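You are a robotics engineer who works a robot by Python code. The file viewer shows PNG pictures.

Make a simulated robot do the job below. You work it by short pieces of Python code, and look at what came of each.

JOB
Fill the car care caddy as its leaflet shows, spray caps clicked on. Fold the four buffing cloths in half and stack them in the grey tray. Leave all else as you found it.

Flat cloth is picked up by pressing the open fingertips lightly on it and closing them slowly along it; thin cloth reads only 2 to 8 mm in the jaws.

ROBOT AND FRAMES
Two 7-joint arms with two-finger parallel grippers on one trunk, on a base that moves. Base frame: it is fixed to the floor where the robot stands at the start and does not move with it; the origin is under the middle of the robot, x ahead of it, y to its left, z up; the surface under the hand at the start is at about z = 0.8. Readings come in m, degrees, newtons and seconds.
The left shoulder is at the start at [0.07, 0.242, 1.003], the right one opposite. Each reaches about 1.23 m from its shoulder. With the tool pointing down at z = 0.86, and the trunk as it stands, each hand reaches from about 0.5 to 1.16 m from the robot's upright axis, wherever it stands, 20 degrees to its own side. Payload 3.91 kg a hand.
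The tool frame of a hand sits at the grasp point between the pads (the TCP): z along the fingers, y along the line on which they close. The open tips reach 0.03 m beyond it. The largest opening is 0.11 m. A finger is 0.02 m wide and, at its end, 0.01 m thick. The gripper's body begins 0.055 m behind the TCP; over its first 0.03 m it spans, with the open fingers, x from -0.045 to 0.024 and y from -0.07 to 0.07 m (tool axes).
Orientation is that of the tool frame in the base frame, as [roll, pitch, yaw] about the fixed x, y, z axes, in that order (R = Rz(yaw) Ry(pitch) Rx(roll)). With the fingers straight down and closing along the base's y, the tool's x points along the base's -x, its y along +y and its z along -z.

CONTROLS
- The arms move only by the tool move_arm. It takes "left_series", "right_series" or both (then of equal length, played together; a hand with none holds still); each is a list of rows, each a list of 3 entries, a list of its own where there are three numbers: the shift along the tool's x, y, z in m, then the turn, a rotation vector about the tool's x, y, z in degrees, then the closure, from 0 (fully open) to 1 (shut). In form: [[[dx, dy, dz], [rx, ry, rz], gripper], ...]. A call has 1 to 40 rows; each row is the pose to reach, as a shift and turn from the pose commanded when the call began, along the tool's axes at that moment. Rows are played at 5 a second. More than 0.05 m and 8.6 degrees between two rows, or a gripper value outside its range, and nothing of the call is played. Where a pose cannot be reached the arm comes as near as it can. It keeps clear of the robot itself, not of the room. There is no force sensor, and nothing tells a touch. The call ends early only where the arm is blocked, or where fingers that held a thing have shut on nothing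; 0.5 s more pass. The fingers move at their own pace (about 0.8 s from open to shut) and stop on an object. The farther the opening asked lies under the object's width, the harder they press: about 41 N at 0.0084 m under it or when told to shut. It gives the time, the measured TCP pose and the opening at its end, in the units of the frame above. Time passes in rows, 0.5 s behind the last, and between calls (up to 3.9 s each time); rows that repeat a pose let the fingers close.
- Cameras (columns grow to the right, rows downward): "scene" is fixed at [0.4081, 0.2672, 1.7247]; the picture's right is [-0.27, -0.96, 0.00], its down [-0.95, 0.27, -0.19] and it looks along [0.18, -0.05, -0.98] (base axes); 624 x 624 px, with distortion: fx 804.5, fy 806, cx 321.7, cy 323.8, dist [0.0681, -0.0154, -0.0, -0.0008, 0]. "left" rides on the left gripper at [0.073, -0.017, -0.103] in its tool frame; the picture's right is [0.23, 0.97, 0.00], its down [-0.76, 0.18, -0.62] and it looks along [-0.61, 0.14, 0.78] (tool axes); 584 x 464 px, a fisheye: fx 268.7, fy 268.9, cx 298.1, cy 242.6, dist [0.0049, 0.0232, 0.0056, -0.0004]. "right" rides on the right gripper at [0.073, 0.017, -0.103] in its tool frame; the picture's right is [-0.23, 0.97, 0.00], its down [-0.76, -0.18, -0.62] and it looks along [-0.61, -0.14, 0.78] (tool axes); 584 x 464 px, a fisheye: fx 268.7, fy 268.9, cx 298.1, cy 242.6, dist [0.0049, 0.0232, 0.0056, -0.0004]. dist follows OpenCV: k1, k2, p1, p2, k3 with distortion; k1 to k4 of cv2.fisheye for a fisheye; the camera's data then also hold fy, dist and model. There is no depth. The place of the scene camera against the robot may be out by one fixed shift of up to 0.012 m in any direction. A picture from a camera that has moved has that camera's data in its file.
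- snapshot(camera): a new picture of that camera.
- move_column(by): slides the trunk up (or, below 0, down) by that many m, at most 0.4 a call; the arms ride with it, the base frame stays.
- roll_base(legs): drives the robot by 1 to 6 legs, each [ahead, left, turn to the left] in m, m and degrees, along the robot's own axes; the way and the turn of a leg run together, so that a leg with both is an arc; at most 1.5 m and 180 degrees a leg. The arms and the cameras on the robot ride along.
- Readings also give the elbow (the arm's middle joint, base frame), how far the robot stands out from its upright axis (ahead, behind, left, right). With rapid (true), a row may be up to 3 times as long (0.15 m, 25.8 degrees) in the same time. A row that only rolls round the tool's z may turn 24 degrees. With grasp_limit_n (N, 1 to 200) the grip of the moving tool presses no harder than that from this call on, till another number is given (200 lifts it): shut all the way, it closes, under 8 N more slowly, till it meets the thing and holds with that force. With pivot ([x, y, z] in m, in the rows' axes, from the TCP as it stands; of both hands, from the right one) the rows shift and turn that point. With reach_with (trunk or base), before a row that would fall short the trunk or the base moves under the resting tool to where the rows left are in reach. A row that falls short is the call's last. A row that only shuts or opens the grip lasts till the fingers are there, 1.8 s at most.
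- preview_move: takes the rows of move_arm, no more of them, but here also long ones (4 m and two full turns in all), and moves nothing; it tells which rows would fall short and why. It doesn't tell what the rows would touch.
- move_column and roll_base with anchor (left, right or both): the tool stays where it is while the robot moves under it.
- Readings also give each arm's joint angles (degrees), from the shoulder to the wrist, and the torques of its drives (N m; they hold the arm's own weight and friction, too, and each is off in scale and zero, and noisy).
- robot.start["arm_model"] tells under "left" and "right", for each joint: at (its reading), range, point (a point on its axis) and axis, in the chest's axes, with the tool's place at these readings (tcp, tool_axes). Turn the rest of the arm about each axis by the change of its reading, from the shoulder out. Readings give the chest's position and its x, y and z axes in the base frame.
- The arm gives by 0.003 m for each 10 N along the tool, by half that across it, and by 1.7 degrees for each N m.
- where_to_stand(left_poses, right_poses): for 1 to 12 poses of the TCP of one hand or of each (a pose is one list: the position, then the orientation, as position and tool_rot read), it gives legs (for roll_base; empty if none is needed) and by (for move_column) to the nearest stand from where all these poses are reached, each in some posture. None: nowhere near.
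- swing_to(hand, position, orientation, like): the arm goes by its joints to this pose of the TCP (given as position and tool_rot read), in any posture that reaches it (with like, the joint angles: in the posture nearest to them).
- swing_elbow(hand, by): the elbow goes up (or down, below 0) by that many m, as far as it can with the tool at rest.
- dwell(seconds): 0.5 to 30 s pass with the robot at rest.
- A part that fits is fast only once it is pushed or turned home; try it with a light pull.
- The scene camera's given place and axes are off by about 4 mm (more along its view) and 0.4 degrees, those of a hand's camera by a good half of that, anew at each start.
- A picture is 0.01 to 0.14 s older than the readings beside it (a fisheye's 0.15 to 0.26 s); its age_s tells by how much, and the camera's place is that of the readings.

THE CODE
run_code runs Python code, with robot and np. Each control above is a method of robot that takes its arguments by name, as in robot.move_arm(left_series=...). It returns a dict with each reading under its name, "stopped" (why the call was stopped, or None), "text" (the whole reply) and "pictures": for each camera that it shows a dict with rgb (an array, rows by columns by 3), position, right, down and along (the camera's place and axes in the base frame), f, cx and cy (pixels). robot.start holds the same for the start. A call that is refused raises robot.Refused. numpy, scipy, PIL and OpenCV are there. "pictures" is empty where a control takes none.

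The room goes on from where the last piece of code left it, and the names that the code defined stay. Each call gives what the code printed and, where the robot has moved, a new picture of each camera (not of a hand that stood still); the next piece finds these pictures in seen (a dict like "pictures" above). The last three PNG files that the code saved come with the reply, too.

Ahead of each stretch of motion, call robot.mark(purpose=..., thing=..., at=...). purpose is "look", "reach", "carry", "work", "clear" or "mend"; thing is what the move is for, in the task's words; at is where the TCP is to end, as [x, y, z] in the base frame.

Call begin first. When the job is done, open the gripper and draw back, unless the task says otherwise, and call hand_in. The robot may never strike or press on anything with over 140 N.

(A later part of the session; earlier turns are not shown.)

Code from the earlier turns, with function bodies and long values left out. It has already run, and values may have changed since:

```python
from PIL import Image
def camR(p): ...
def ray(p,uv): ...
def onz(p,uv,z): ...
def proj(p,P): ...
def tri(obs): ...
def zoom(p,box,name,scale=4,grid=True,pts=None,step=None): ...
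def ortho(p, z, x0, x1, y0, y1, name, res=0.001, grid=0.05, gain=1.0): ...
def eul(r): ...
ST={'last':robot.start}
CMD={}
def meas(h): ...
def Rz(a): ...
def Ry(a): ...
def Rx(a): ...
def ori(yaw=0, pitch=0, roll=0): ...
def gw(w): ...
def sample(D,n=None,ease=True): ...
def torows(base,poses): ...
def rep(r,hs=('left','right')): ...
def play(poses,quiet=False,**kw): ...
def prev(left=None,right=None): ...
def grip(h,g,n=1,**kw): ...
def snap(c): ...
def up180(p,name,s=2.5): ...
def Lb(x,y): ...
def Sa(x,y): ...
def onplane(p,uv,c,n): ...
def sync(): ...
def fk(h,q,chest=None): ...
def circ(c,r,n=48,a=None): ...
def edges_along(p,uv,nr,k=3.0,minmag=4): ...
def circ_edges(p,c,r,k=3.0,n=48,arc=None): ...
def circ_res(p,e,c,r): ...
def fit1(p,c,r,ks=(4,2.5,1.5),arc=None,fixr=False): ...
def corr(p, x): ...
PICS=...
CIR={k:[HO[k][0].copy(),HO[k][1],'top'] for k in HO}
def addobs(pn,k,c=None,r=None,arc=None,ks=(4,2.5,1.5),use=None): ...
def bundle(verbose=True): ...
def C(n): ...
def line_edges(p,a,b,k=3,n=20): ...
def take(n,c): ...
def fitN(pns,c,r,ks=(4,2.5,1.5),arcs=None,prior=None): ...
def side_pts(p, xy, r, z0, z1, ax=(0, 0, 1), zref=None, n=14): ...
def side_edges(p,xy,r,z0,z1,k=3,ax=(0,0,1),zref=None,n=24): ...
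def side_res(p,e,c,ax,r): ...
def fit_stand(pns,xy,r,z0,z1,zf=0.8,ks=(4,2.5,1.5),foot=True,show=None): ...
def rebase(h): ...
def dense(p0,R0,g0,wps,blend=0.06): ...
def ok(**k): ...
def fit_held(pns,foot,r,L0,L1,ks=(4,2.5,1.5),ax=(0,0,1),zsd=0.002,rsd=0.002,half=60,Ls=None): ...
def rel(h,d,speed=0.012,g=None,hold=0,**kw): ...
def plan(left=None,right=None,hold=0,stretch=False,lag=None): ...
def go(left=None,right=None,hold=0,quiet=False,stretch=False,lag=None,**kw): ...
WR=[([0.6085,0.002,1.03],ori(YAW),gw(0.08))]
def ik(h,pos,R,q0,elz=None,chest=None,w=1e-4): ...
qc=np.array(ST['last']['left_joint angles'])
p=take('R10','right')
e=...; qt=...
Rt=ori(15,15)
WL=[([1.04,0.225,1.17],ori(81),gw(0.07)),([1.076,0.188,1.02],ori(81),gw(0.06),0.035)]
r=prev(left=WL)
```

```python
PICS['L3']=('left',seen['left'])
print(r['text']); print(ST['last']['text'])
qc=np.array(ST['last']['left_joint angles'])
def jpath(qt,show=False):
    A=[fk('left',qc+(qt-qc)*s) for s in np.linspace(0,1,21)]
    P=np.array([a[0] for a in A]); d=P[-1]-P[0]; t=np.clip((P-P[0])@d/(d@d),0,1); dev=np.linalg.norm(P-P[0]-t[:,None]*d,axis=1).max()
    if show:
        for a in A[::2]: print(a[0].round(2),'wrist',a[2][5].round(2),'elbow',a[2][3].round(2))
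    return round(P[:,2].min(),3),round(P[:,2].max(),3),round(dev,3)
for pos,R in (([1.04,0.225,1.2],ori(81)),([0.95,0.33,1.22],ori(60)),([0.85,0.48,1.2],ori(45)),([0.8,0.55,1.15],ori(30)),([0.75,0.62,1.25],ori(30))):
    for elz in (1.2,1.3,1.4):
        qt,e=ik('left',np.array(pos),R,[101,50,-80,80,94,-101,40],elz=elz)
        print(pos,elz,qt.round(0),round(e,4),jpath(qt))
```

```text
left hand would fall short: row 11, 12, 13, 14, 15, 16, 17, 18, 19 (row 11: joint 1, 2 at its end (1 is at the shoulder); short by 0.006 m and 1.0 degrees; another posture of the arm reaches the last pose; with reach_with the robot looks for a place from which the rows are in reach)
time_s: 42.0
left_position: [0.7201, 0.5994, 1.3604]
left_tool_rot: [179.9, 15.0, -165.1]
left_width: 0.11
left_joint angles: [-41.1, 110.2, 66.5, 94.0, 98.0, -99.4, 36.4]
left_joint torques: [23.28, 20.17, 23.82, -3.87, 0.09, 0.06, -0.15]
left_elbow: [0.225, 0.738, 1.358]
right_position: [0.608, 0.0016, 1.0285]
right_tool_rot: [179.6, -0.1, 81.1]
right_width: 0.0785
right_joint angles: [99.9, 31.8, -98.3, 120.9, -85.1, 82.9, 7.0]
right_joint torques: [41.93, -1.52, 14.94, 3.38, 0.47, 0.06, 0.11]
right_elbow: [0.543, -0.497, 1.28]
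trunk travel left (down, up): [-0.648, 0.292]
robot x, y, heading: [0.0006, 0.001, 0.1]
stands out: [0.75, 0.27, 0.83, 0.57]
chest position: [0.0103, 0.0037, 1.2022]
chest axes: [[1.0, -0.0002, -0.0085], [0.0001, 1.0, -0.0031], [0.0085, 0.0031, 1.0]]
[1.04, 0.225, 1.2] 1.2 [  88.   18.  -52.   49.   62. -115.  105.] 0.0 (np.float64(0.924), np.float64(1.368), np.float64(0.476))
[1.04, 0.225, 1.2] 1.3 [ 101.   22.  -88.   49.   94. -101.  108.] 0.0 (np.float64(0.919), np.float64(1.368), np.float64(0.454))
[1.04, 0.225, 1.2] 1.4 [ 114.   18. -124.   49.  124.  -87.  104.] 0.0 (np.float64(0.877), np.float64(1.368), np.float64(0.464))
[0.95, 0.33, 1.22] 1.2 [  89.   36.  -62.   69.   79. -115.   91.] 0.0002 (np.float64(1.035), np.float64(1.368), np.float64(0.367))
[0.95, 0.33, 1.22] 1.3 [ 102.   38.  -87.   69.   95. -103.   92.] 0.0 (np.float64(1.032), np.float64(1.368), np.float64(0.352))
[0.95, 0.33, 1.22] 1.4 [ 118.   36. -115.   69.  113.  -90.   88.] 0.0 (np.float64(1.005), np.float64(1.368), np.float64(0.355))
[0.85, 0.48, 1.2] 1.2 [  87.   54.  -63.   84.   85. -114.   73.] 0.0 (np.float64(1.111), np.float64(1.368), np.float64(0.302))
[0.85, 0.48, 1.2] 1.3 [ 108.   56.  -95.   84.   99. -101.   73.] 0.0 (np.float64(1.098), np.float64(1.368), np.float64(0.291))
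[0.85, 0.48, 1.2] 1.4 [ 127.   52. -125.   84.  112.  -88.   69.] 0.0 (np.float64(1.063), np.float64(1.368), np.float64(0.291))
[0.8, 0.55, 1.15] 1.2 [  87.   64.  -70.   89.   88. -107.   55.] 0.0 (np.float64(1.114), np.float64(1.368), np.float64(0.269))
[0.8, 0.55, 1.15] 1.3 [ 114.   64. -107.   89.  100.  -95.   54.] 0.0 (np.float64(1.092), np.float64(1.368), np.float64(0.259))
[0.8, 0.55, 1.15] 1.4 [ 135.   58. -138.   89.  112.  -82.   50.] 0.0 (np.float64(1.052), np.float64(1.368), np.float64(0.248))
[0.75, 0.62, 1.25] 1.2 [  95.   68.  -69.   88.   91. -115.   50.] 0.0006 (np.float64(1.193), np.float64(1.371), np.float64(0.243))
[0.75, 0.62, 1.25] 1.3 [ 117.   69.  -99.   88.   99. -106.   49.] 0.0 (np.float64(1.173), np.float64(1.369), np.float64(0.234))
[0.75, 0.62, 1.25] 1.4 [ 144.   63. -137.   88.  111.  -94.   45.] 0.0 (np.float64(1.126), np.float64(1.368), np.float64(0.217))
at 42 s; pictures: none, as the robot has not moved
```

```python
res=[]
for x in (0.6,0.66,0.72):
  for y in (0.55,0.62,0.7):
    for z in (1.15,1.22,1.3):
      for elz in (1.2,1.28):
        qt,e=ik('left',np.array([x,y,z]),ori(35),[101,70,-80,95,94,-101,50],elz=elz)
        if e>3e-4: continue
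        a=jpath(qt); res.append((a[2],a[0]-z-0.007,x,y,z,elz,qt.round(0)))
res=[r for r in res if r[1]>-0.04]; res.sort(key=lambda r:r[0])
for r in res[:25]: print(r[0],round(r[1],3),r[2:])
```

```text
0.095 0.0 (0.6, 0.7, 1.15, 1.2, array([  43.,   88.,  -26.,  103.,   93., -107.,   50.]))
0.106 0.0 (0.6, 0.7, 1.22, 1.2, array([  69.,   86.,  -44.,  101.,   93., -115.,   50.]))
0.127 0.0 (0.6, 0.62, 1.15, 1.2, array([  68.,   86.,  -51.,  111.,   95., -107.,   60.]))
0.131 -0.001 (0.6, 0.62, 1.22, 1.2, array([  75.,   83.,  -49.,  108.,   97., -115.,   60.]))
0.132 -0.03 (0.6, 0.7, 1.22, 1.28, array([ 166.,   84., -147.,  101.,   99., -107.,   49.]))
0.139 -0.01 (0.66, 0.7, 1.22, 1.2, array([  82.,   80.,  -57.,   94.,   90., -115.,   49.]))
0.14 -0.039 (0.66, 0.7, 1.22, 1.28, array([ 135.,   80., -118.,   94.,   98., -105.,   48.]))
0.146 0.0 (0.6, 0.55, 1.15, 1.2, array([  77.,   83.,  -60.,  116.,   97., -107.,   68.]))
0.15 0.0 (0.66, 0.7, 1.15, 1.2, array([  79.,   82.,  -62.,   97.,   91., -107.,   49.]))
0.155 -0.005 (0.6, 0.55, 1.22, 1.2, array([  79.,   80.,  -52.,  113.,   99., -115.,   69.]))
0.159 -0.028 (0.6, 0.62, 1.22, 1.28, array([ 156.,   83., -138.,  108.,  103., -105.,   59.]))
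0.16 -0.023 (0.66, 0.7, 1.15, 1.28, array([ 144.,   81., -136.,   97.,   99.,  -97.,   48.]))
0.168 -0.001 (0.66, 0.62, 1.15, 1.2, array([  81.,   80.,  -64.,  104.,   93., -107.,   58.]))
0.169 -0.014 (0.66, 0.62, 1.22, 1.2, array([  83.,   77.,  -58.,  101.,   93., -115.,   59.]))
0.174 -0.035 (0.66, 0.62, 1.22, 1.28, array([ 128.,   79., -110.,  101.,  100., -105.,   57.]))
0.178 -0.022 (0.6, 0.55, 1.22, 1.28, array([ 138.,   81., -118.,  113.,  104., -105.,   67.]))
0.179 -0.008 (0.6, 0.55, 1.15, 1.28, array([ 149.,   81., -138.,  116.,  102.,  -97.,   67.]))
0.18 -0.018 (0.66, 0.62, 1.15, 1.28, array([ 135.,   79., -126.,  104.,  100.,  -97.,   57.]))
0.182 -0.036 (0.72, 0.7, 1.15, 1.28, array([ 123.,   76., -115.,   89.,   98.,  -97.,   47.]))
0.183 -0.003 (0.66, 0.55, 1.15, 1.2, array([  83.,   77.,  -66.,  109.,   94., -107.,   66.]))
0.185 -0.032 (0.72, 0.7, 1.22, 1.2, array([  86.,   73.,  -61.,   86.,   87., -115.,   47.]))
0.188 -0.01 (0.72, 0.7, 1.15, 1.2, array([  84.,   76.,  -67.,   89.,   88., -107.,   47.]))
0.193 -0.016 (0.66, 0.55, 1.15, 1.28, array([ 126.,   77., -115.,  109.,  100.,  -97.,   65.]))
0.194 -0.019 (0.66, 0.55, 1.22, 1.2, array([  84.,   74.,  -58.,  106.,   96., -115.,   67.]))
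0.198 -0.034 (0.66, 0.55, 1.22, 1.28, array([ 120.,   76., -102.,  106.,  102., -105.,   66.]))
at 42 s; pictures: none, as the robot has not moved
```

```python
Rt=ori(35); pos=np.array([0.64,0.66,1.17])
qt,e=ik('left',pos,Rt,[85,80,-62,100,94,-105,55],elz=1.21); print(qt.round(0),e,jpath(qt))
r=robot.swing_to(hand='left',position=pos.tolist(),orientation=Rt.as_euler('xyz',degrees=True).tolist(),like=qt.round(1).tolist()); rep(r); rebase('left')
WL=[([1.04,0.225,1.18],ori(81),gw(0.07)),([1.076,0.188,1.02],ori(81),gw(0.06),0.035)]
r=prev(left=WL)
```

```text
[  86.   83.  -67.  102.   93. -108.   54.] 9.114681204398374e-08 (np.float64(1.176), np.float64(1.369), np.float64(0.149))
left [0.6399, 0.66, 1.1692] [-179.8, -0.2, -144.7] w 0.11 q [80.6, 82.9, -61.7, 101.8, 92.8, -108.3, 54.3] el [0.171, 0.775, 1.205]
right [0.6079, 0.0018, 1.0284] [179.6, 0.0, 81.1] w 0.0785 q [100.2, 31.8, -98.8, 120.8, -85.1, 82.5, 7.0] el [0.542, -0.497, 1.284]
every row is in reach
at 51 s; pictures: scene, left
```

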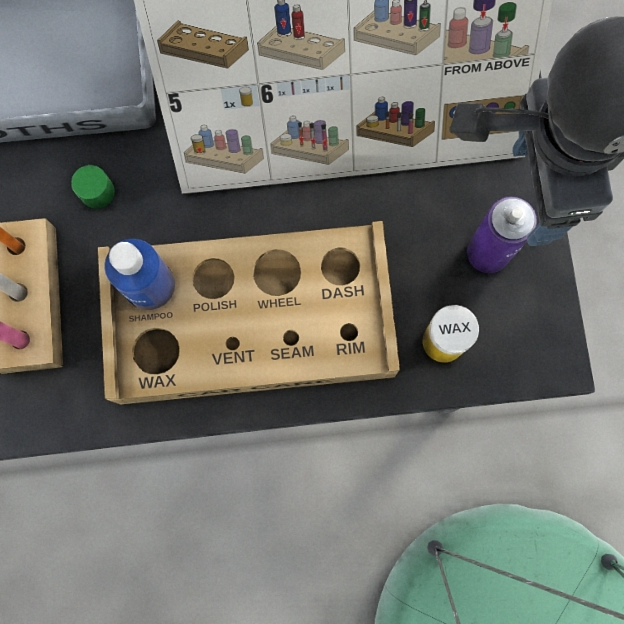

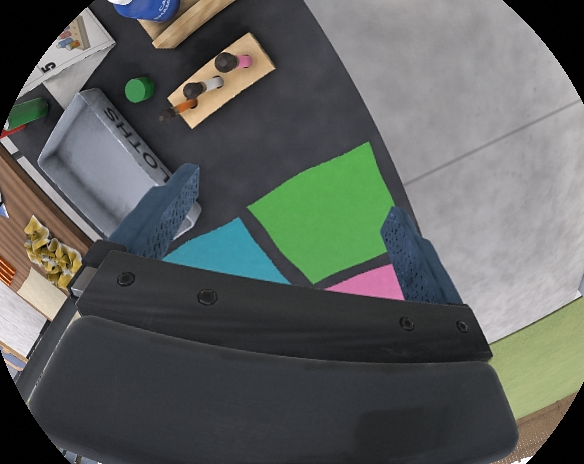

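```python
PICS['L4']=('left',seen['left'])
WL=[([1.04,0.225,1.18],ori(81),gw(0.07)),([1.076,0.188,1.0],ori(81),gw(0.06),0.035)]
go(left=WL)
p=take('L5','left'); zoom(p,(160,40,440,300),'a.png',5)
print(fk('left',ST['last']['left_joint angles'])[2].round(3))
```

```text
left [1.0742, 0.1857, 0.9993] [180.0, 0.2, -99.1] w 0.0601 q [87.1, 17.7, -82.2, 44.2, 82.6, -92.4, 107.1] el [0.596, 0.372, 1.182]
[[0.078 0.152 1.203]
 [0.078 0.239 1.204]
 [0.232 0.288 1.195]
 [0.604 0.368 1.18 ]
 [0.763 0.331 1.182]
 [1.068 0.181 1.197]
 [1.068 0.182 1.142]]
at 55 s; pictures: scene, left, a.png
```

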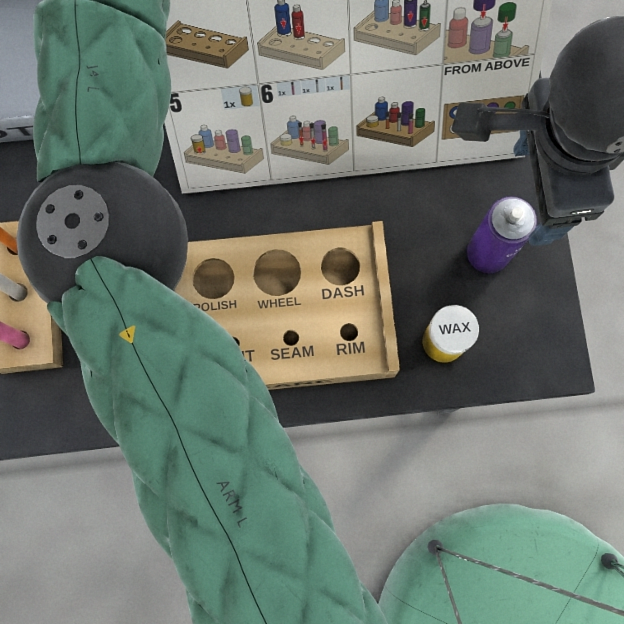

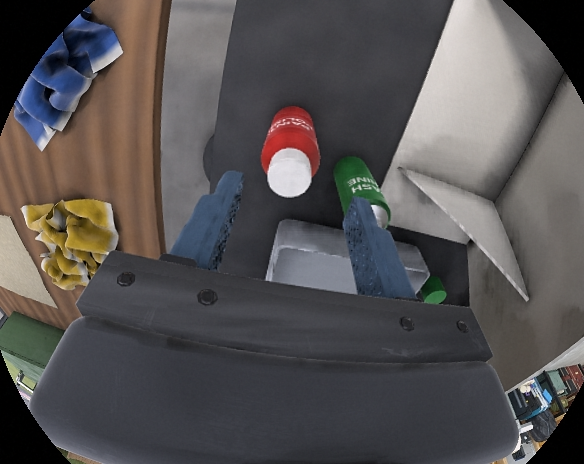

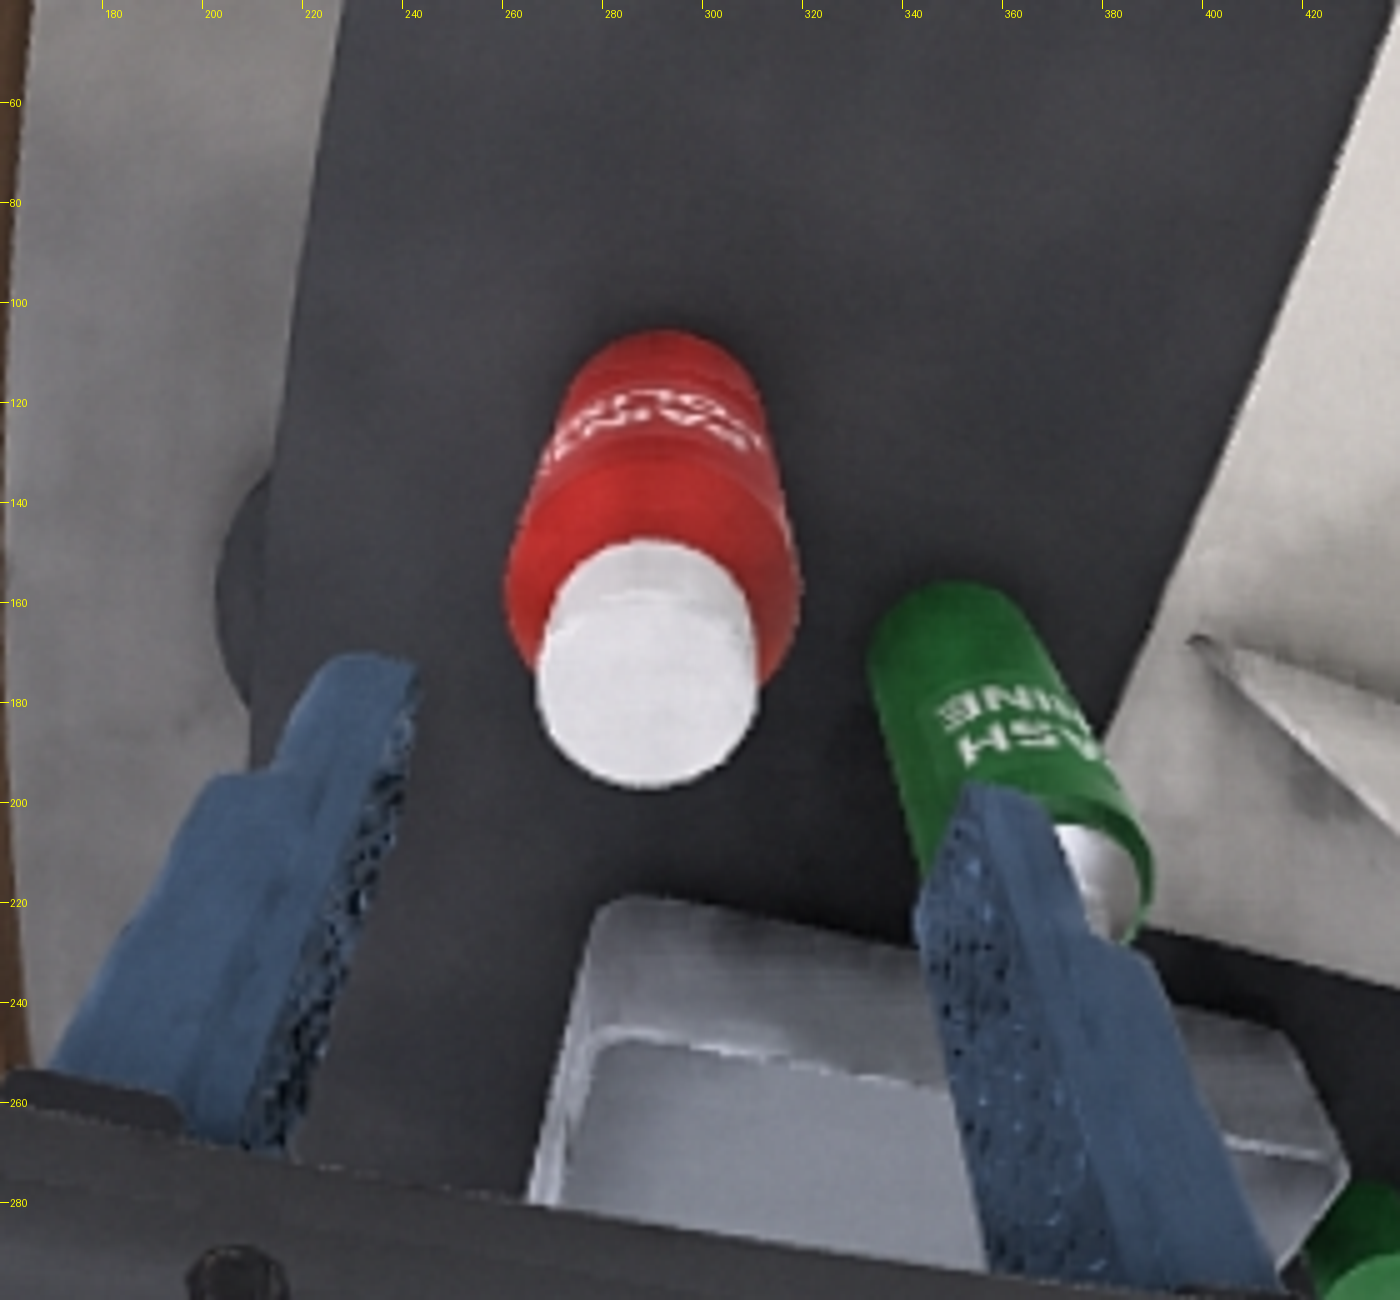

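```python
for n in ('L3','L4'):
    try: addobs(n,'gcap',ks=(3,2,1.5))
    except Exception as ex: print(ex)
bundle(False)
print('cap',fitN(['R3','L5'],[1.0786,0.1862,0.93],0.0145))
print('cap L5 only',fit1(C('L5'),[1.077,0.187,0.93],0.0145,arc=(0,200),fixr=True)[::3])
xy,r_,m,E=fit_stand(['L5'],[1.076,0.188],0.0225,0.82,0.885); print('red',xy,2*r_,m)
xy,r_,m,E=fit_stand(['L5'],[1.004,0.239],0.021,0.81,0.86); print('green',xy,2*r_,m)
ims=[]
TL=np.array([0.9165,0.316,1.068])
for n in ('R3','L1','L2','L3','R6'):
    u=proj(C(n),TL).round().astype(int); print(n,u)
    ims.append(zoom(C(n),(u[0]-20,u[1]-20,u[0]+20,u[1]+20),None,8,pts=proj(C(n),TL)))
W_=Image.new('RGB',(320*len(ims),320))
for i,im in enumerate(ims): W_.paste(im,(320*i,0))
W_.save('a.png')
```

```text
L3 gcap [0.8102 0.4344 0.8337] 0.042 48 0.09 OK
L4 gcap [0.8112 0.4329 0.8337] 0.0418 48 0.07 OK
   poor R3 rim 0.32
scene [  2.6  -1.5 -10.3] [ 0.04 -0.07  0.18] sd [2.9 3.1 1.9]
left [1.  0.1 0.5] [ 0.03  0.16 -0.09] sd [1.  1.1 1.2]
right [-0.7 -1.3  0.1] [0.13 0.21 0.22] sd [0.6 0.9 1.1]
cap (array([1.07884098, 0.18623755, 0.9274682 ]), np.float64(0.015281142709085751), 0.27149804693448343)
cap L5 only (array([1.07920837, 0.19342881, 0.93      ]), 0.23415242031545805)
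red [1.07974525 0.18704702] 0.045677078873321536 0.12493796374403823
green [1.00510539 0.23911704] 0.042810692801314804 0.09672725320000541
R3 [144  37]
L1 [136 203]
L2 [164 138]
L3 [106 108]
R6 [652 232]
at 55 s; pictures: a.png
```

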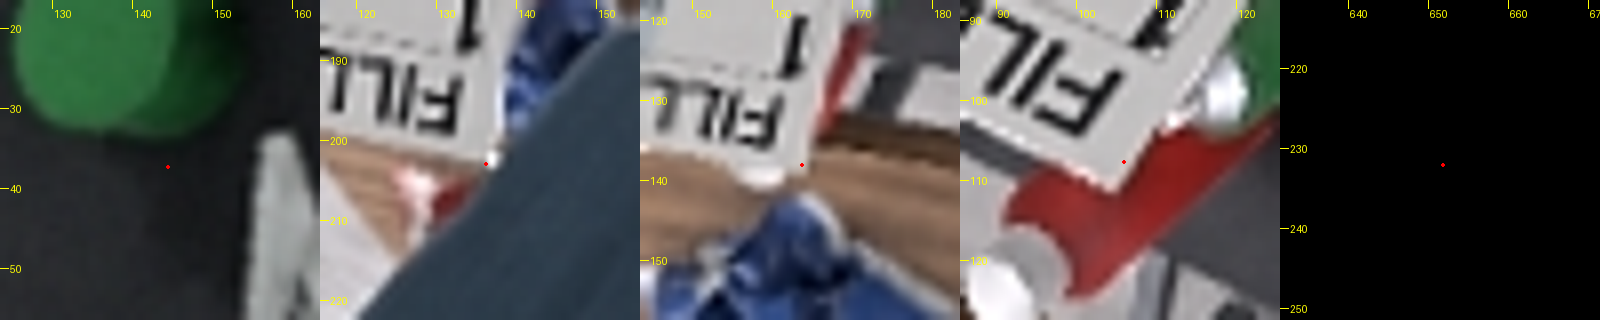

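```python
print(tri([(C('R3'),(158,33)),(C('L1'),(137.3,203.5)),(C('L2'),(164,139)),(C('L3'),(104.5,111.5))]))
p=C('L5'); xy=np.array([1.0795,0.1870])
for z in (0.92,0.925,0.93,0.935,0.94): print(z,proj(p,circ(np.r_[xy,z],0.0145,a=np.radians([68.,248]))).round(1).tolist())
for z in (0.905,0.91,0.915): print(z,proj(p,circ(np.r_[xy,z],0.0145,a=np.radians([-110.]))).round(1).tolist())
zoom(p,(240,90,400,250),'a.png',7,pts=np.r_[proj(p,circ(np.r_[xy,0.935],0.0145)),proj(p,circ([1.005,0.239,0.9],0.021))])
```

```text
(array([0.92763351, 0.31175178, 1.06385238]), [array([-0. ,  1.6]), array([-0. , -0.1]), array([0.1, 0.6]), array([ 0.7, -0.2])])
0.92 [[281.1, 181.4], [298.3, 148.4]]
0.925 [[280.8, 184.3], [298.3, 150.7]]
0.93 [[280.4, 187.4], [298.3, 153.1]]
0.935 [[280.0, 190.7], [298.4, 155.7]]
0.94 [[279.6, 194.1], [298.4, 158.4]]
0.905 [[297.7, 141.8]]
0.91 [[297.7, 143.8]]
0.915 [[297.7, 145.9]]
at 55 s; pictures: a.png
```

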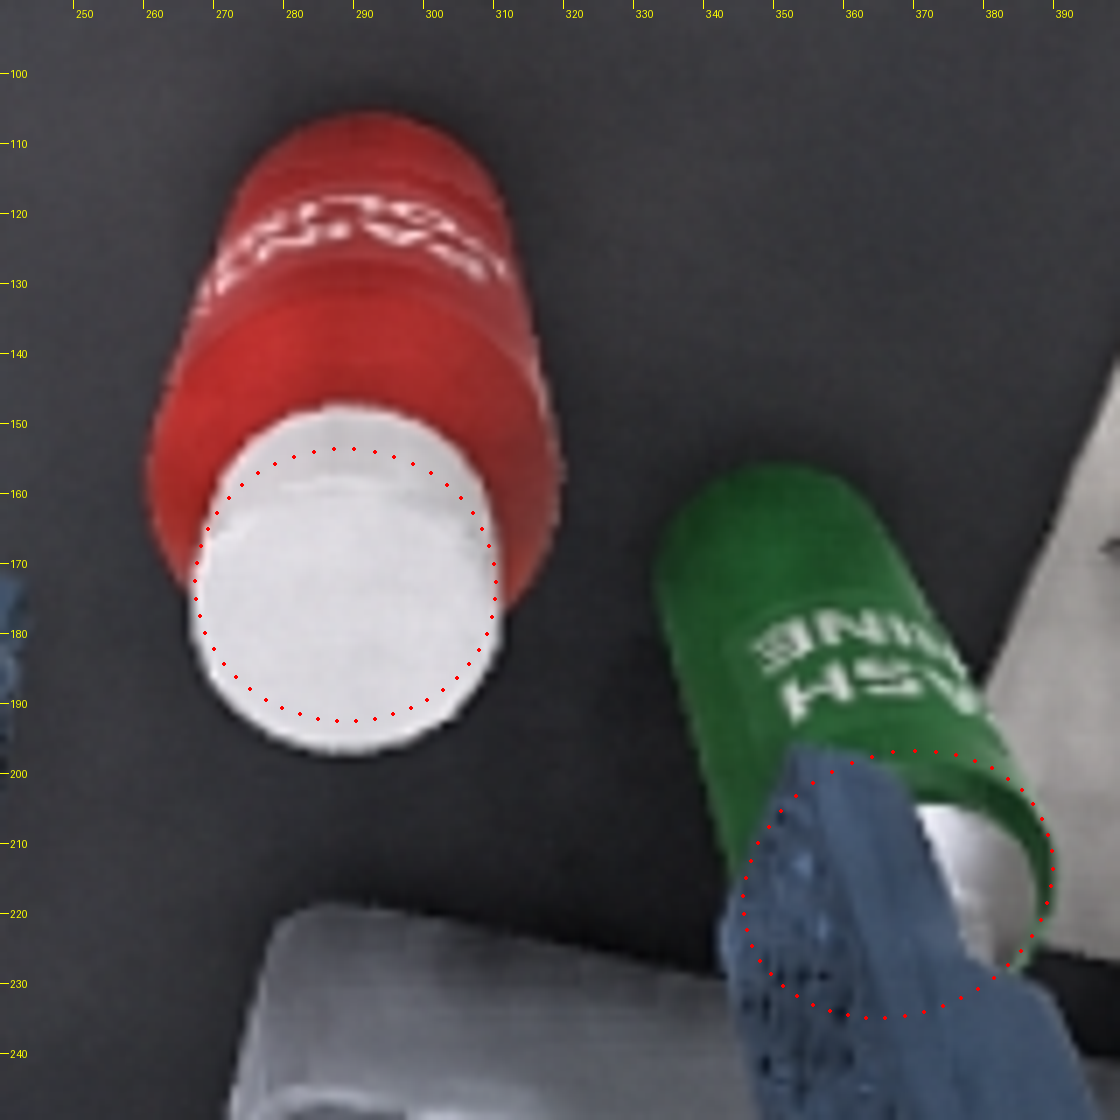

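```python
c,r_,m=fitN(['R3','L5'],[1.078,0.187,0.943],0.0145,ks=(2,1.5),arcs=[(250,430),(-10,170)]); print(c,r_,m)
rebase('left')
go(left=[([1.0792,0.1870,0.955],ori(81),None,0.025)])
r=grip('left',1.0,grasp_limit_n=25)
p=take('L6','left'); zoom(p,(220,80,380,260),'a.png',5)
TG=meas('left')[0][2]-0.8; print('hang',TG)
```

```text
[1.07906516 0.18721662 0.94238129] 0.013776270311727137 0.223136435119342
left [1.0791, 0.1868, 0.9543] [179.9, 0.2, -99.0] w 0.0601 q [84.6, 16.7, -81.8, 41.9, 81.1, -90.1, 105.8] el [0.597, 0.363, 1.159]
left [1.0787, 0.1864, 0.9548] [-179.9, 0.3, -99.1] w 0.0281 q [84.6, 16.7, -81.7, 42.1, 81.0, -90.0, 105.9] el [0.597, 0.363, 1.158]
hang 0.15479999999999994
at 58 s; pictures: scene, left, a.png
```

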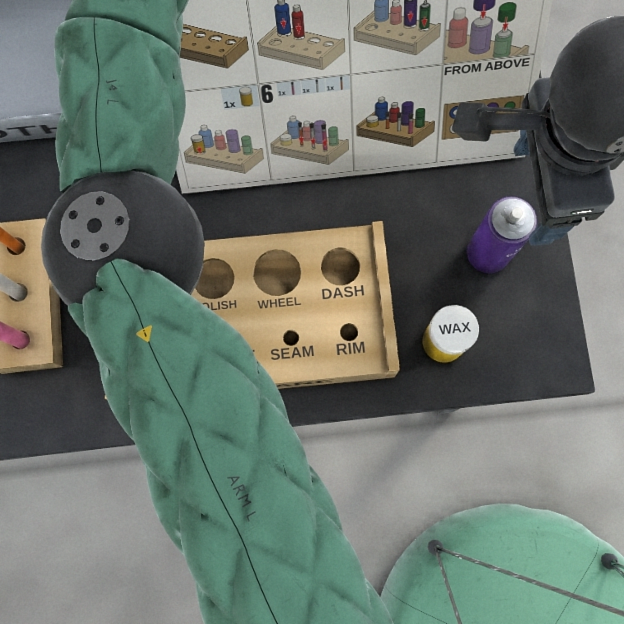

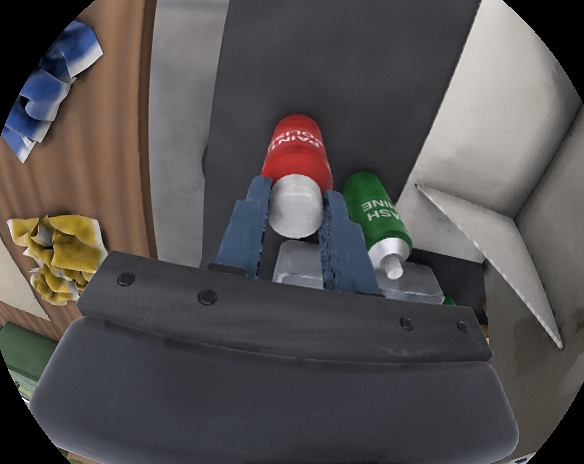

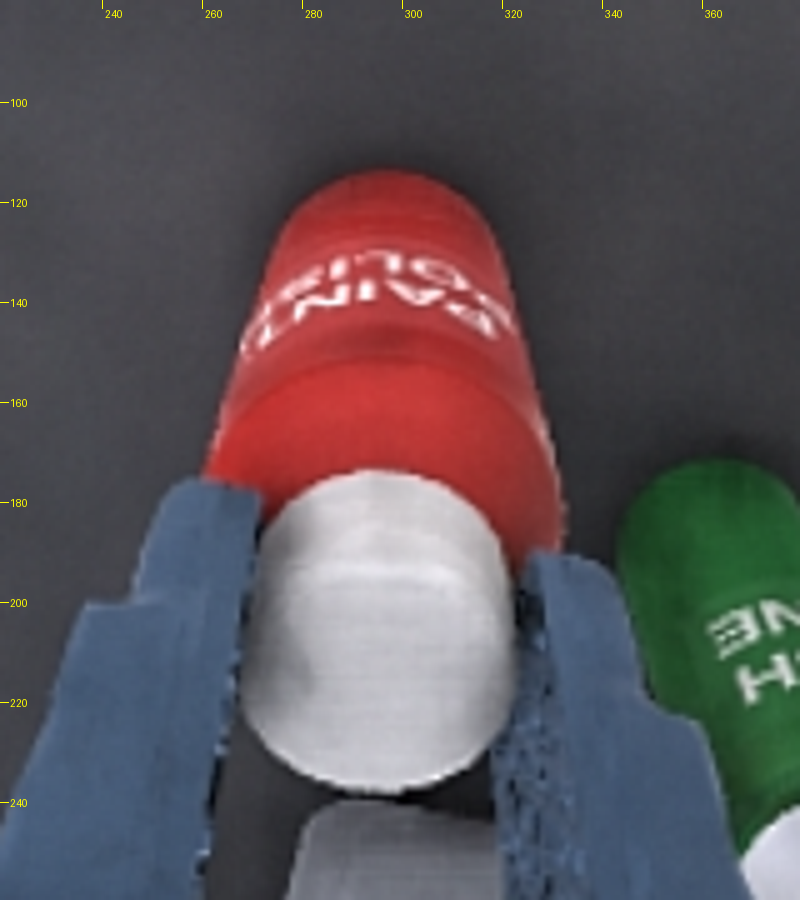

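```python
h=CIR['polish'][0]
W=[([1.075,0.188,1.13],None),([1.02,0.20,1.262],None),([0.81,0.275,1.262],None),([h[0],h[1],1.10],None),([h[0],h[1],0.872+TG],None,None,0.03)]
if ok(left=W):
    robot.mark(purpose="carry",thing="red polish bottle to the POLISH hole",at=[h[0],h[1],0.814+TG])
    go(left=W,hold=1)
    p=take('L7','left'); s=take('S8','scene')
    zoom(p,(220,60,380,260),'a.png',5); zoom(s,(130,190,290,350),'b.png',6)
    print(ST['last']['left_joint torques'])
```

```text
every row is in reach
left [0.651, 0.326, 1.0259] [179.9, 0.2, -99.1] w 0.0281 q [93.8, 65.0, -92.0, 121.3, 91.5, -90.4, 137.2] el [0.332, 0.717, 1.219]
[29.13, -0.4, 25.83, -0.41, 0.23, -0.06, -0.15]
at 63 s; pictures: scene, left, a.png, b.png
```

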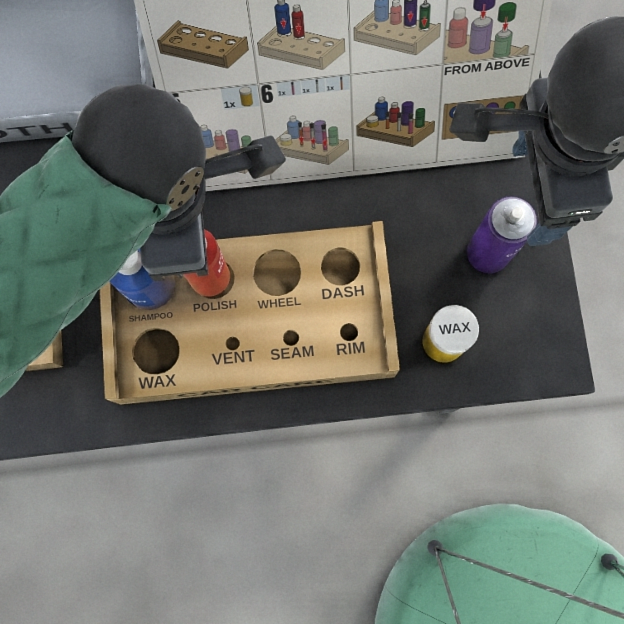

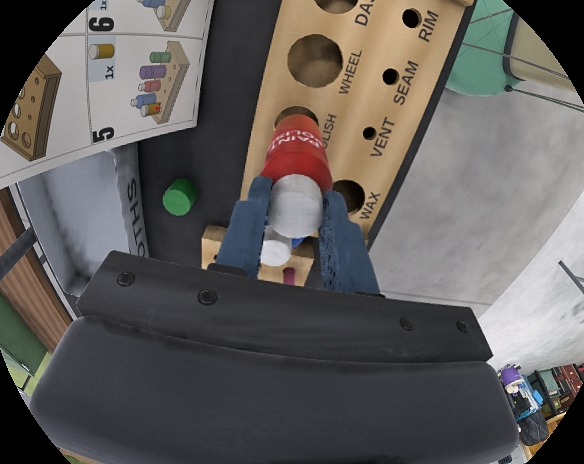

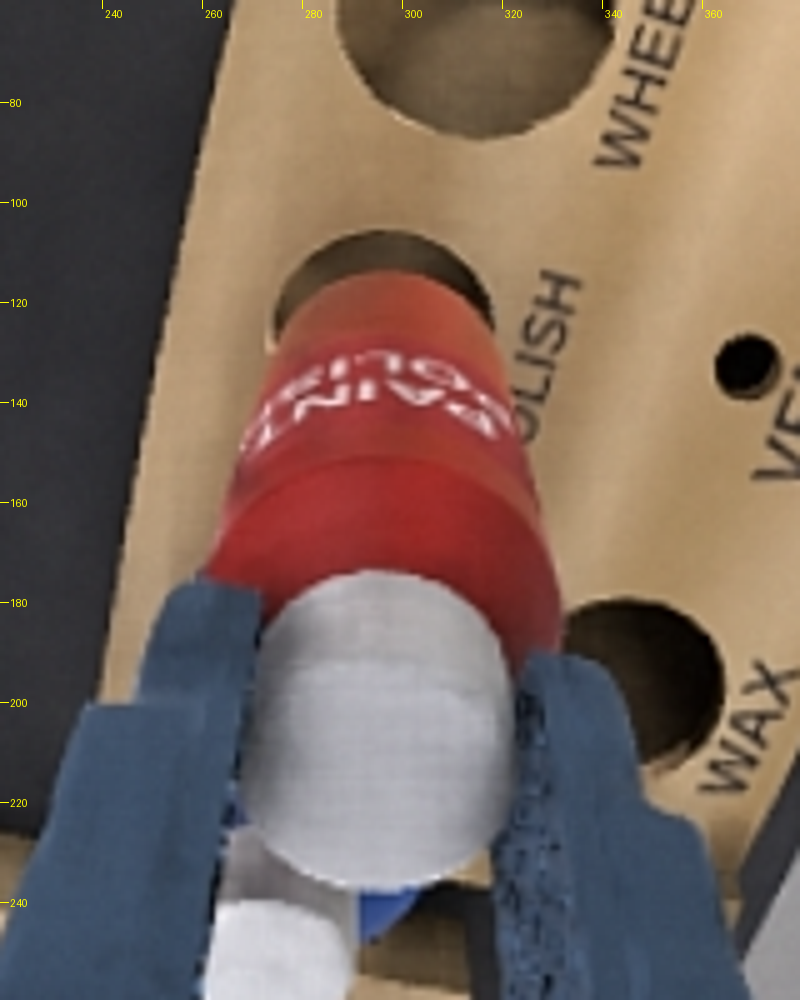

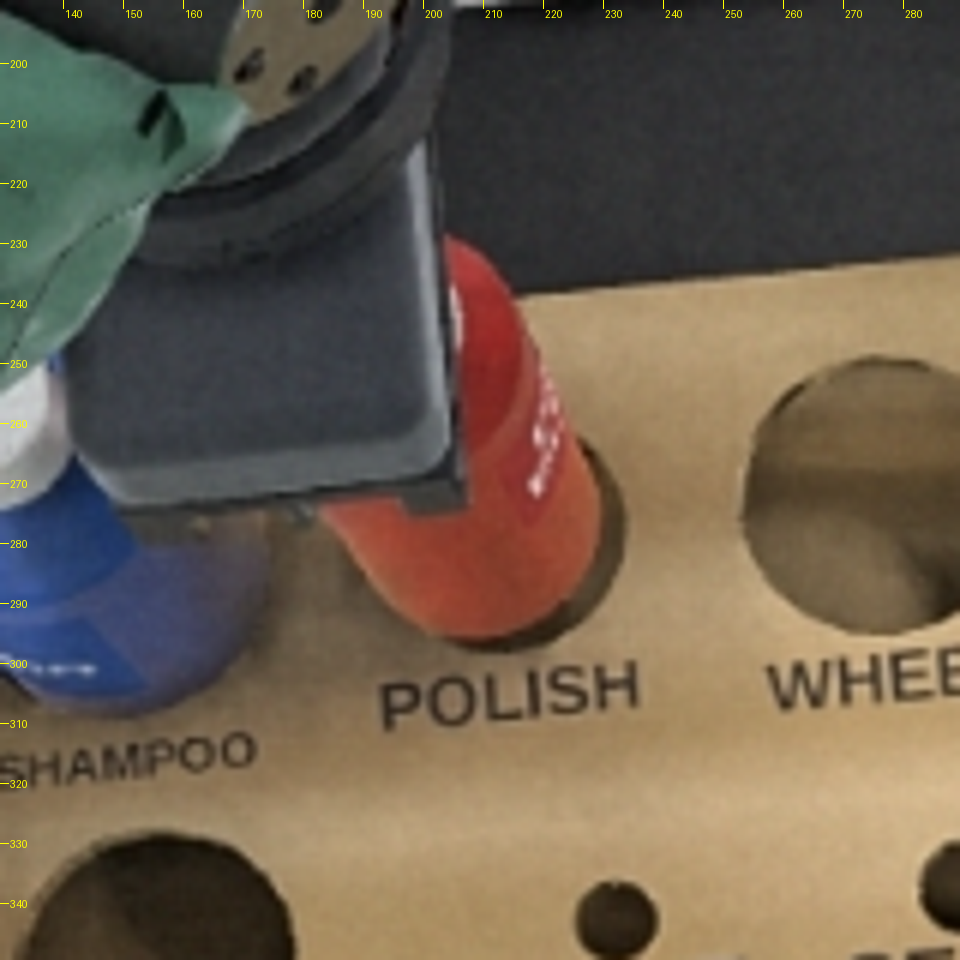

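```python
for k in ('wheel','vent','seam','rim','gcap'): addobs('L7',k,ks=(3,2,1.5))
for k in ('wheel','dash','wax','vent','seam','rim'): addobs('S8',k,ks=(2,1.5))
bundle()
def align(pn,sn,hole,hang,r,h,Ls=((0.005,0.08),(0.004,0.02)),half=55):
    t=meas(h)[0]; f0=t-[0,0,hang-0.002]
    x,E=fit_held([pn,sn],f0,r,0,0,Ls=Ls,half=half)
    fit_held([pn],f0,r,0,0,zsd=0.0003,Ls=Ls[:1],half=half); fit_held([sn],f0,r,0,0,zsd=0.0003,rsd=0.0003,Ls=Ls[1:],half=half)
    hc=CIR[hole][0]; print('hole',hc.round(4),'tcp foot',f0.round(4),'-> shift mm',((hc-x[:3])*1000).round(1))
    for n,e,f in ((pn,E[0],'a.png'),(sn,E[1],'b.png')):
        u=proj(C(n),hc).round().astype(int)
        zoom(C(n),(u[0]-50,u[1]-50,u[0]+50,u[1]+50),f,8,pts=np.r_[e,proj(C(n),circ(*CIR[hole][:2]))])
    return x,hc-x[:3]
x,d=align('L7','S8','polish',TG,0.0225,'left')
```

```text
L7 wheel [0.641  0.2522 0.8559] 0.0524 48 0.25 rejected
L7 vent [0.5776 0.3197 0.856 ] 0.0146 48 0.05 OK
L7 seam [0.5659 0.2569 0.8561] 0.0172 48 0.08 OK
L7 rim [0.5542 0.1941 0.856 ] 0.0198 48 0.1 OK
L7 gcap [0.8099 0.4313 0.8334] 0.0409 48 0.12 OK
S8 wheel [0.6359 0.2553 0.8559] 0.0531 48 0.07 OK
S8 dash [0.6235 0.1855 0.856 ] 0.0432 48 0.08 OK
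S8 wax [0.5864 0.4051 0.8561] 0.0508 48 0.15 OK
S8 vent [0.5718 0.3228 0.856 ] 0.0148 48 0.07 OK
S8 seam [0.5605 0.2598 0.8561] 0.0171 48 0.09 OK
S8 rim [0.5495 0.1969 0.856 ] 0.0194 48 0.05 OK
   poor R2 rim 0.32
   poor R3 vent 0.33
   poor R3 seam 0.32
   poor R3 rim 0.36
scene [ 3.3 -2.5 -8.9] [-0.03 -0.11  0.22] sd [2.7 2.9 1.7]
left [ 1.3  1.1 -0.3] [ 0.03  0.21 -0.01] sd [0.7 0.9 1. ]
right [-0.5 -2.1  1.2] [0.12 0.19 0.24] sd [0.6 0.9 1.1]
shampoo [0.6644 0.3946 0.8544] d 0.0573 sd [0.4 0.4 1.2]
polish [0.6516 0.324  0.8544] d 0.0465 sd [0.4 0.4 1.2]
wheel [0.6388 0.2533 0.8544] d 0.0536 sd [0.4 0.4 1.2]
dash [0.6259 0.1827 0.8545] d 0.0436 sd [0.4 0.4 1.2]
wax [0.5893 0.4053 0.8545] d 0.0513 sd [0.4 0.5 1.2]
vent [0.5742 0.3218 0.8545] d 0.0146 sd [0.4 0.4 1.2]
seam [0.5625 0.2581 0.8546] d 0.0171 sd [0.4 0.4 1.2]
rim [0.551  0.1944 0.8546] d 0.0196 sd [0.4 0.4 1.2]
gcap [0.8098 0.4356 0.8317] d 0.0417 sd [0.5 0.4 1.2]
R0 [-0.2  0.   0.2] [-0.01 -0.07  0.03]
R2 [-0.1  0.2 -0.1] [-0.02 -0.02  0.02]
R3 [0.2 0.1 0.3] [-0.02  0.09 -0.  ]
L0 [ 0.3 -0.3  0.2] [0.03 0.05 0.03]
L1 [-0.2 -0.3  0.3] [0.01 0.02 0.02]
L2 [-0.4 -0.1 -0.1] [ 0.03 -0.05 -0.06]
R6 [ 0.2 -0.1 -0.1] [0.01 0.02 0.  ]
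R9 [-0.1 -0.4 -0.3] [ 0.05  0.   -0.02]
L3 [-0.2 -0.1 -0.1] [ 0.04 -0.04 -0.02]
L4 [ 0.4 -0.2  0.2] [0.01 0.07 0.06]
L7 [ 0.1  1.  -0.6] [-0.11 -0.03 -0.03]
foot [0.6497 0.3263 0.8746] d 0.0448 tilt deg [ 1.02 -0.06] res 0.24
foot [0.6505 0.3276 0.8731] d 0.045 tilt deg [ 0.29 -0.37] res 0.14
foot [0.6499 0.3261 0.8731] d 0.0449 tilt deg [-0.07  0.21] res 0.04
hole [0.6516 0.324  0.8544] tcp foot [0.651  0.326  0.8731] -> shift mm [  1.9  -2.4 -20.1]
at 63 s; pictures: a.png, b.png
```

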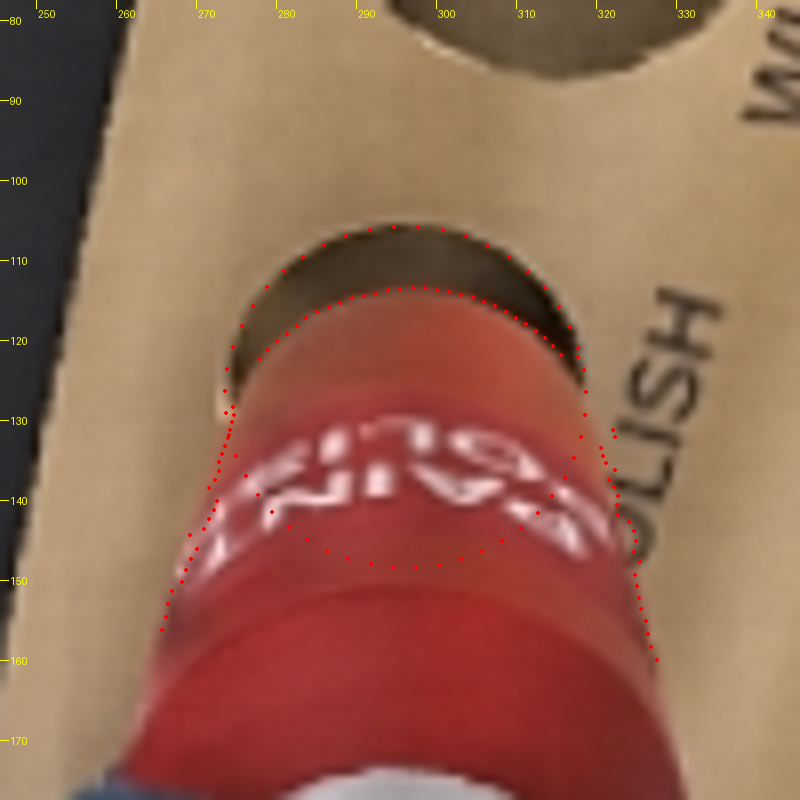

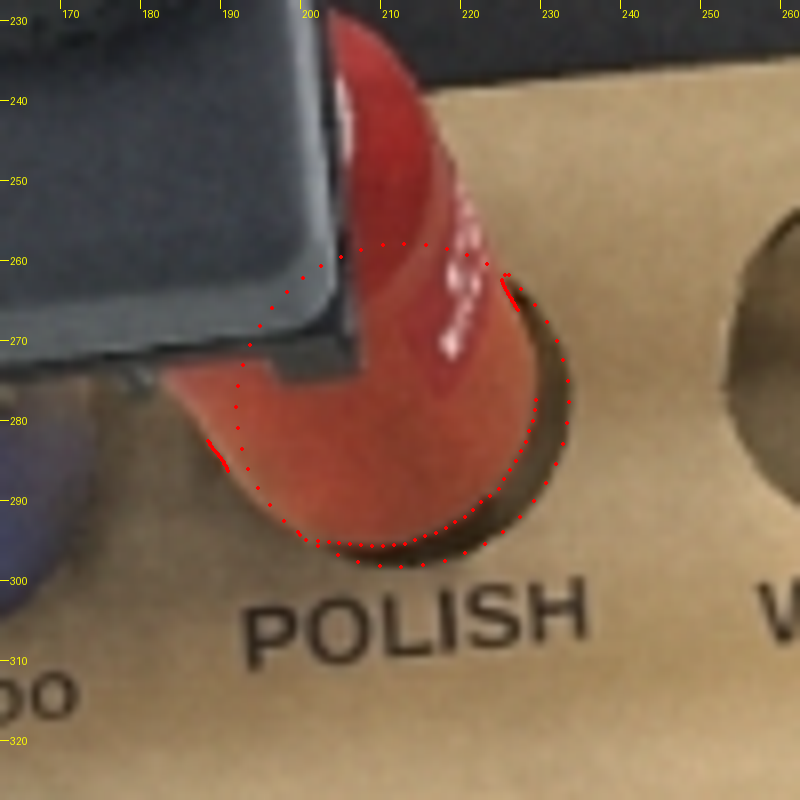

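```python
def enter(h,dxy,dz):
    c0=CMD[h][0].copy(); m0=meas(h)[0]; t0=np.array(ST['last'][h+'_joint torques'])
    go(**{h:[(c0+[dxy[0],dxy[1],-0.008],None,None,0.008),(c0+[dxy[0],dxy[1],dz],None,None,0.006)]})
    print('moved mm',((meas(h)[0]-m0)*1000).round(1),'asked',round(dz*1000,1),'dtorque',(np.array(ST['last'][h+'_joint torques'])-t0).round(1))
    return meas(h)[0][2]-m0[2]-dz
lag=enter('left',(0.0016,-0.0026),-0.024)
p=take('L8','left'); s=take('S9','scene')
zoom(p,(240,80,350,250),'a.png',6); zoom(s,(160,220,270,330),'b.png',7)
```

```text
left [0.6528, 0.3235, 1.0029] [179.9, 0.1, -99.1] w 0.0281 q [92.0, 64.7, -92.6, 121.1, 89.8, -88.9, 137.3] el [0.335, 0.715, 1.21]
moved mm [  1.8  -2.5 -23. ] asked -24.0 dtorque [-0.5  0.3 -0.1  0.2 -0.2  0.   0. ]
at 64 s; pictures: scene, left, a.png, b.png
```

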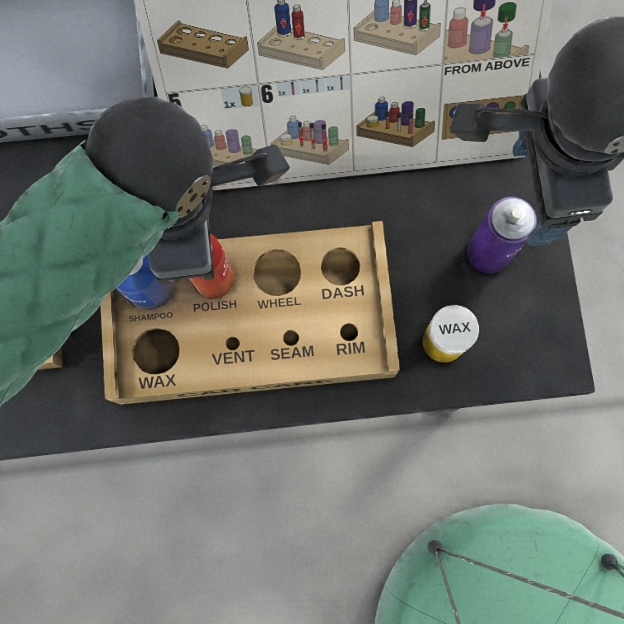

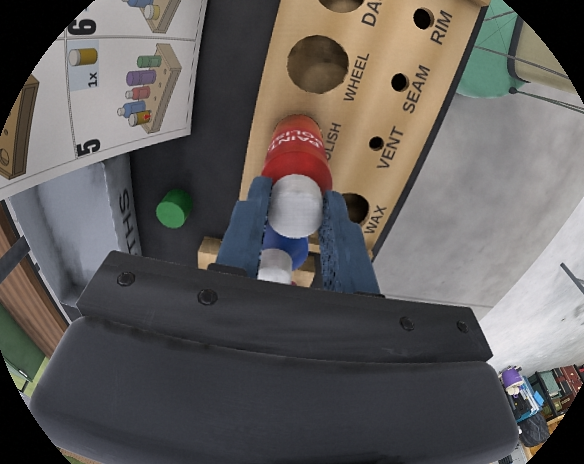

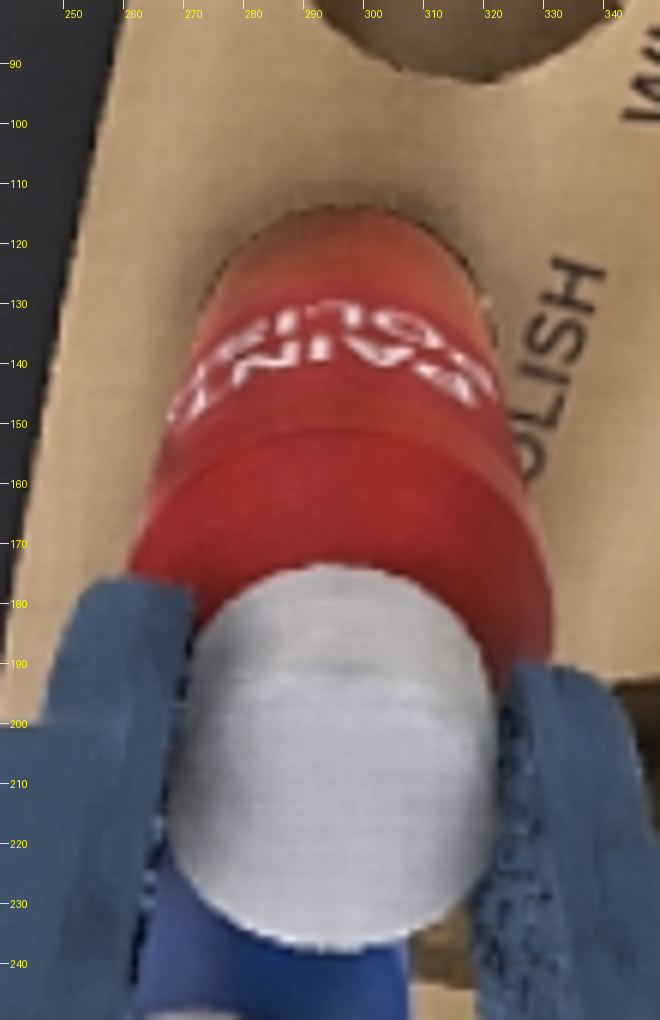

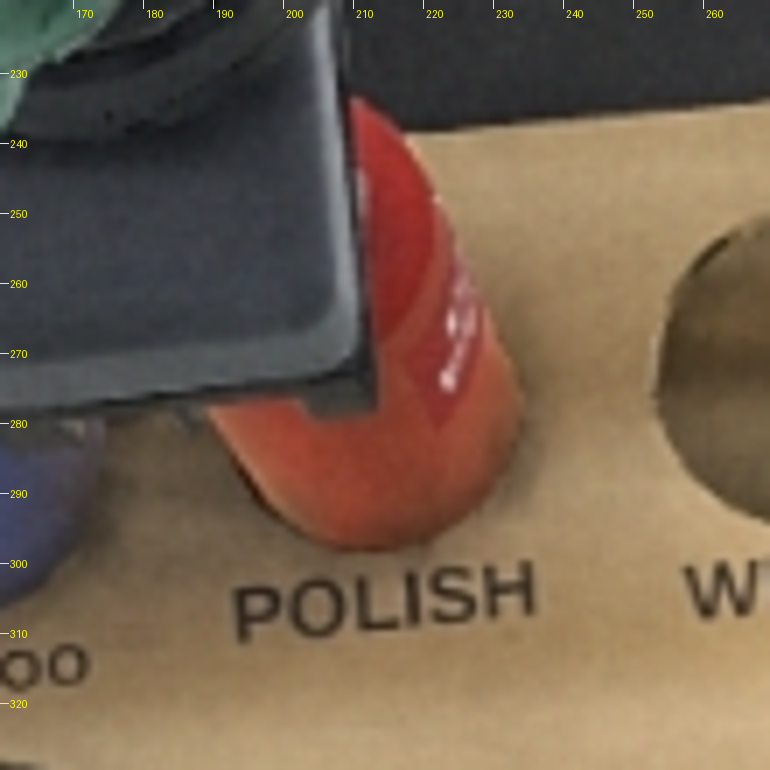

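```python
def seat(h,dz,speed=0.012):
    m0=meas(h)[0]; t0=np.array(ST['last'][h+'_joint torques'])
    rel(h,[0,0,dz],speed=speed)
    lag=meas(h)[0][2]-m0[2]-dz
    print('moved mm',((meas(h)[0]-m0)*1000).round(1),'asked',round(dz*1000,1),'dtorque',(np.array(ST['last'][h+'_joint torques'])-t0).round(1))
    return lag
lag=seat('left',-0.0365)
print('foot z',meas('left')[0][2]-TG)
if abs(meas('left')[0][2]-TG-0.8135)<0.003:
    robot.mark(purpose="clear",thing="red polish bottle",at=[0.652,0.324,1.04])
    c=CMD['left'][0].copy()
    play({'left':[(c+[0,0,0.002],CMD['left'][1],gw(0.05))]},quiet=True)
    W=[(c+[0,0,0.10],None,gw(0.055)),([0.82,0.28,1.16],None,gw(0.065)),([1.005,0.239,1.16],None,gw(0.07)),([1.005,0.239,1.0],ori(81),gw(0.07),0.035)]
    if ok(left=W):
        robot.mark(purpose="reach",thing="green dash shine can",at=[1.005,0.239,0.91])
        go(left=W)
        p=take('L9','left'); zoom(p,(200,60,400,260),'a.png',5)
```

```text
left [0.6525, 0.3236, 0.9689] [-179.9, 0.2, -99.1] w 0.0281 q [89.2, 64.6, -93.4, 120.9, 86.9, -86.6, 137.4] el [0.336, 0.715, 1.197]
moved mm [ -0.3   0.1 -34. ] asked -36.5 dtorque [-2.4  1.3 -3.5  0.5  0.   0.1  0. ]
foot z 0.8141
every row is in reach
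left [1.0045, 0.2406, 0.9996] [179.9, 0.0, -99.2] w 0.0701 q [90.8, 30.5, -91.7, 64.1, 90.9, -88.7, 114.4] el [0.555, 0.485, 1.209]
at 71 s; pictures: scene, left, a.png
```

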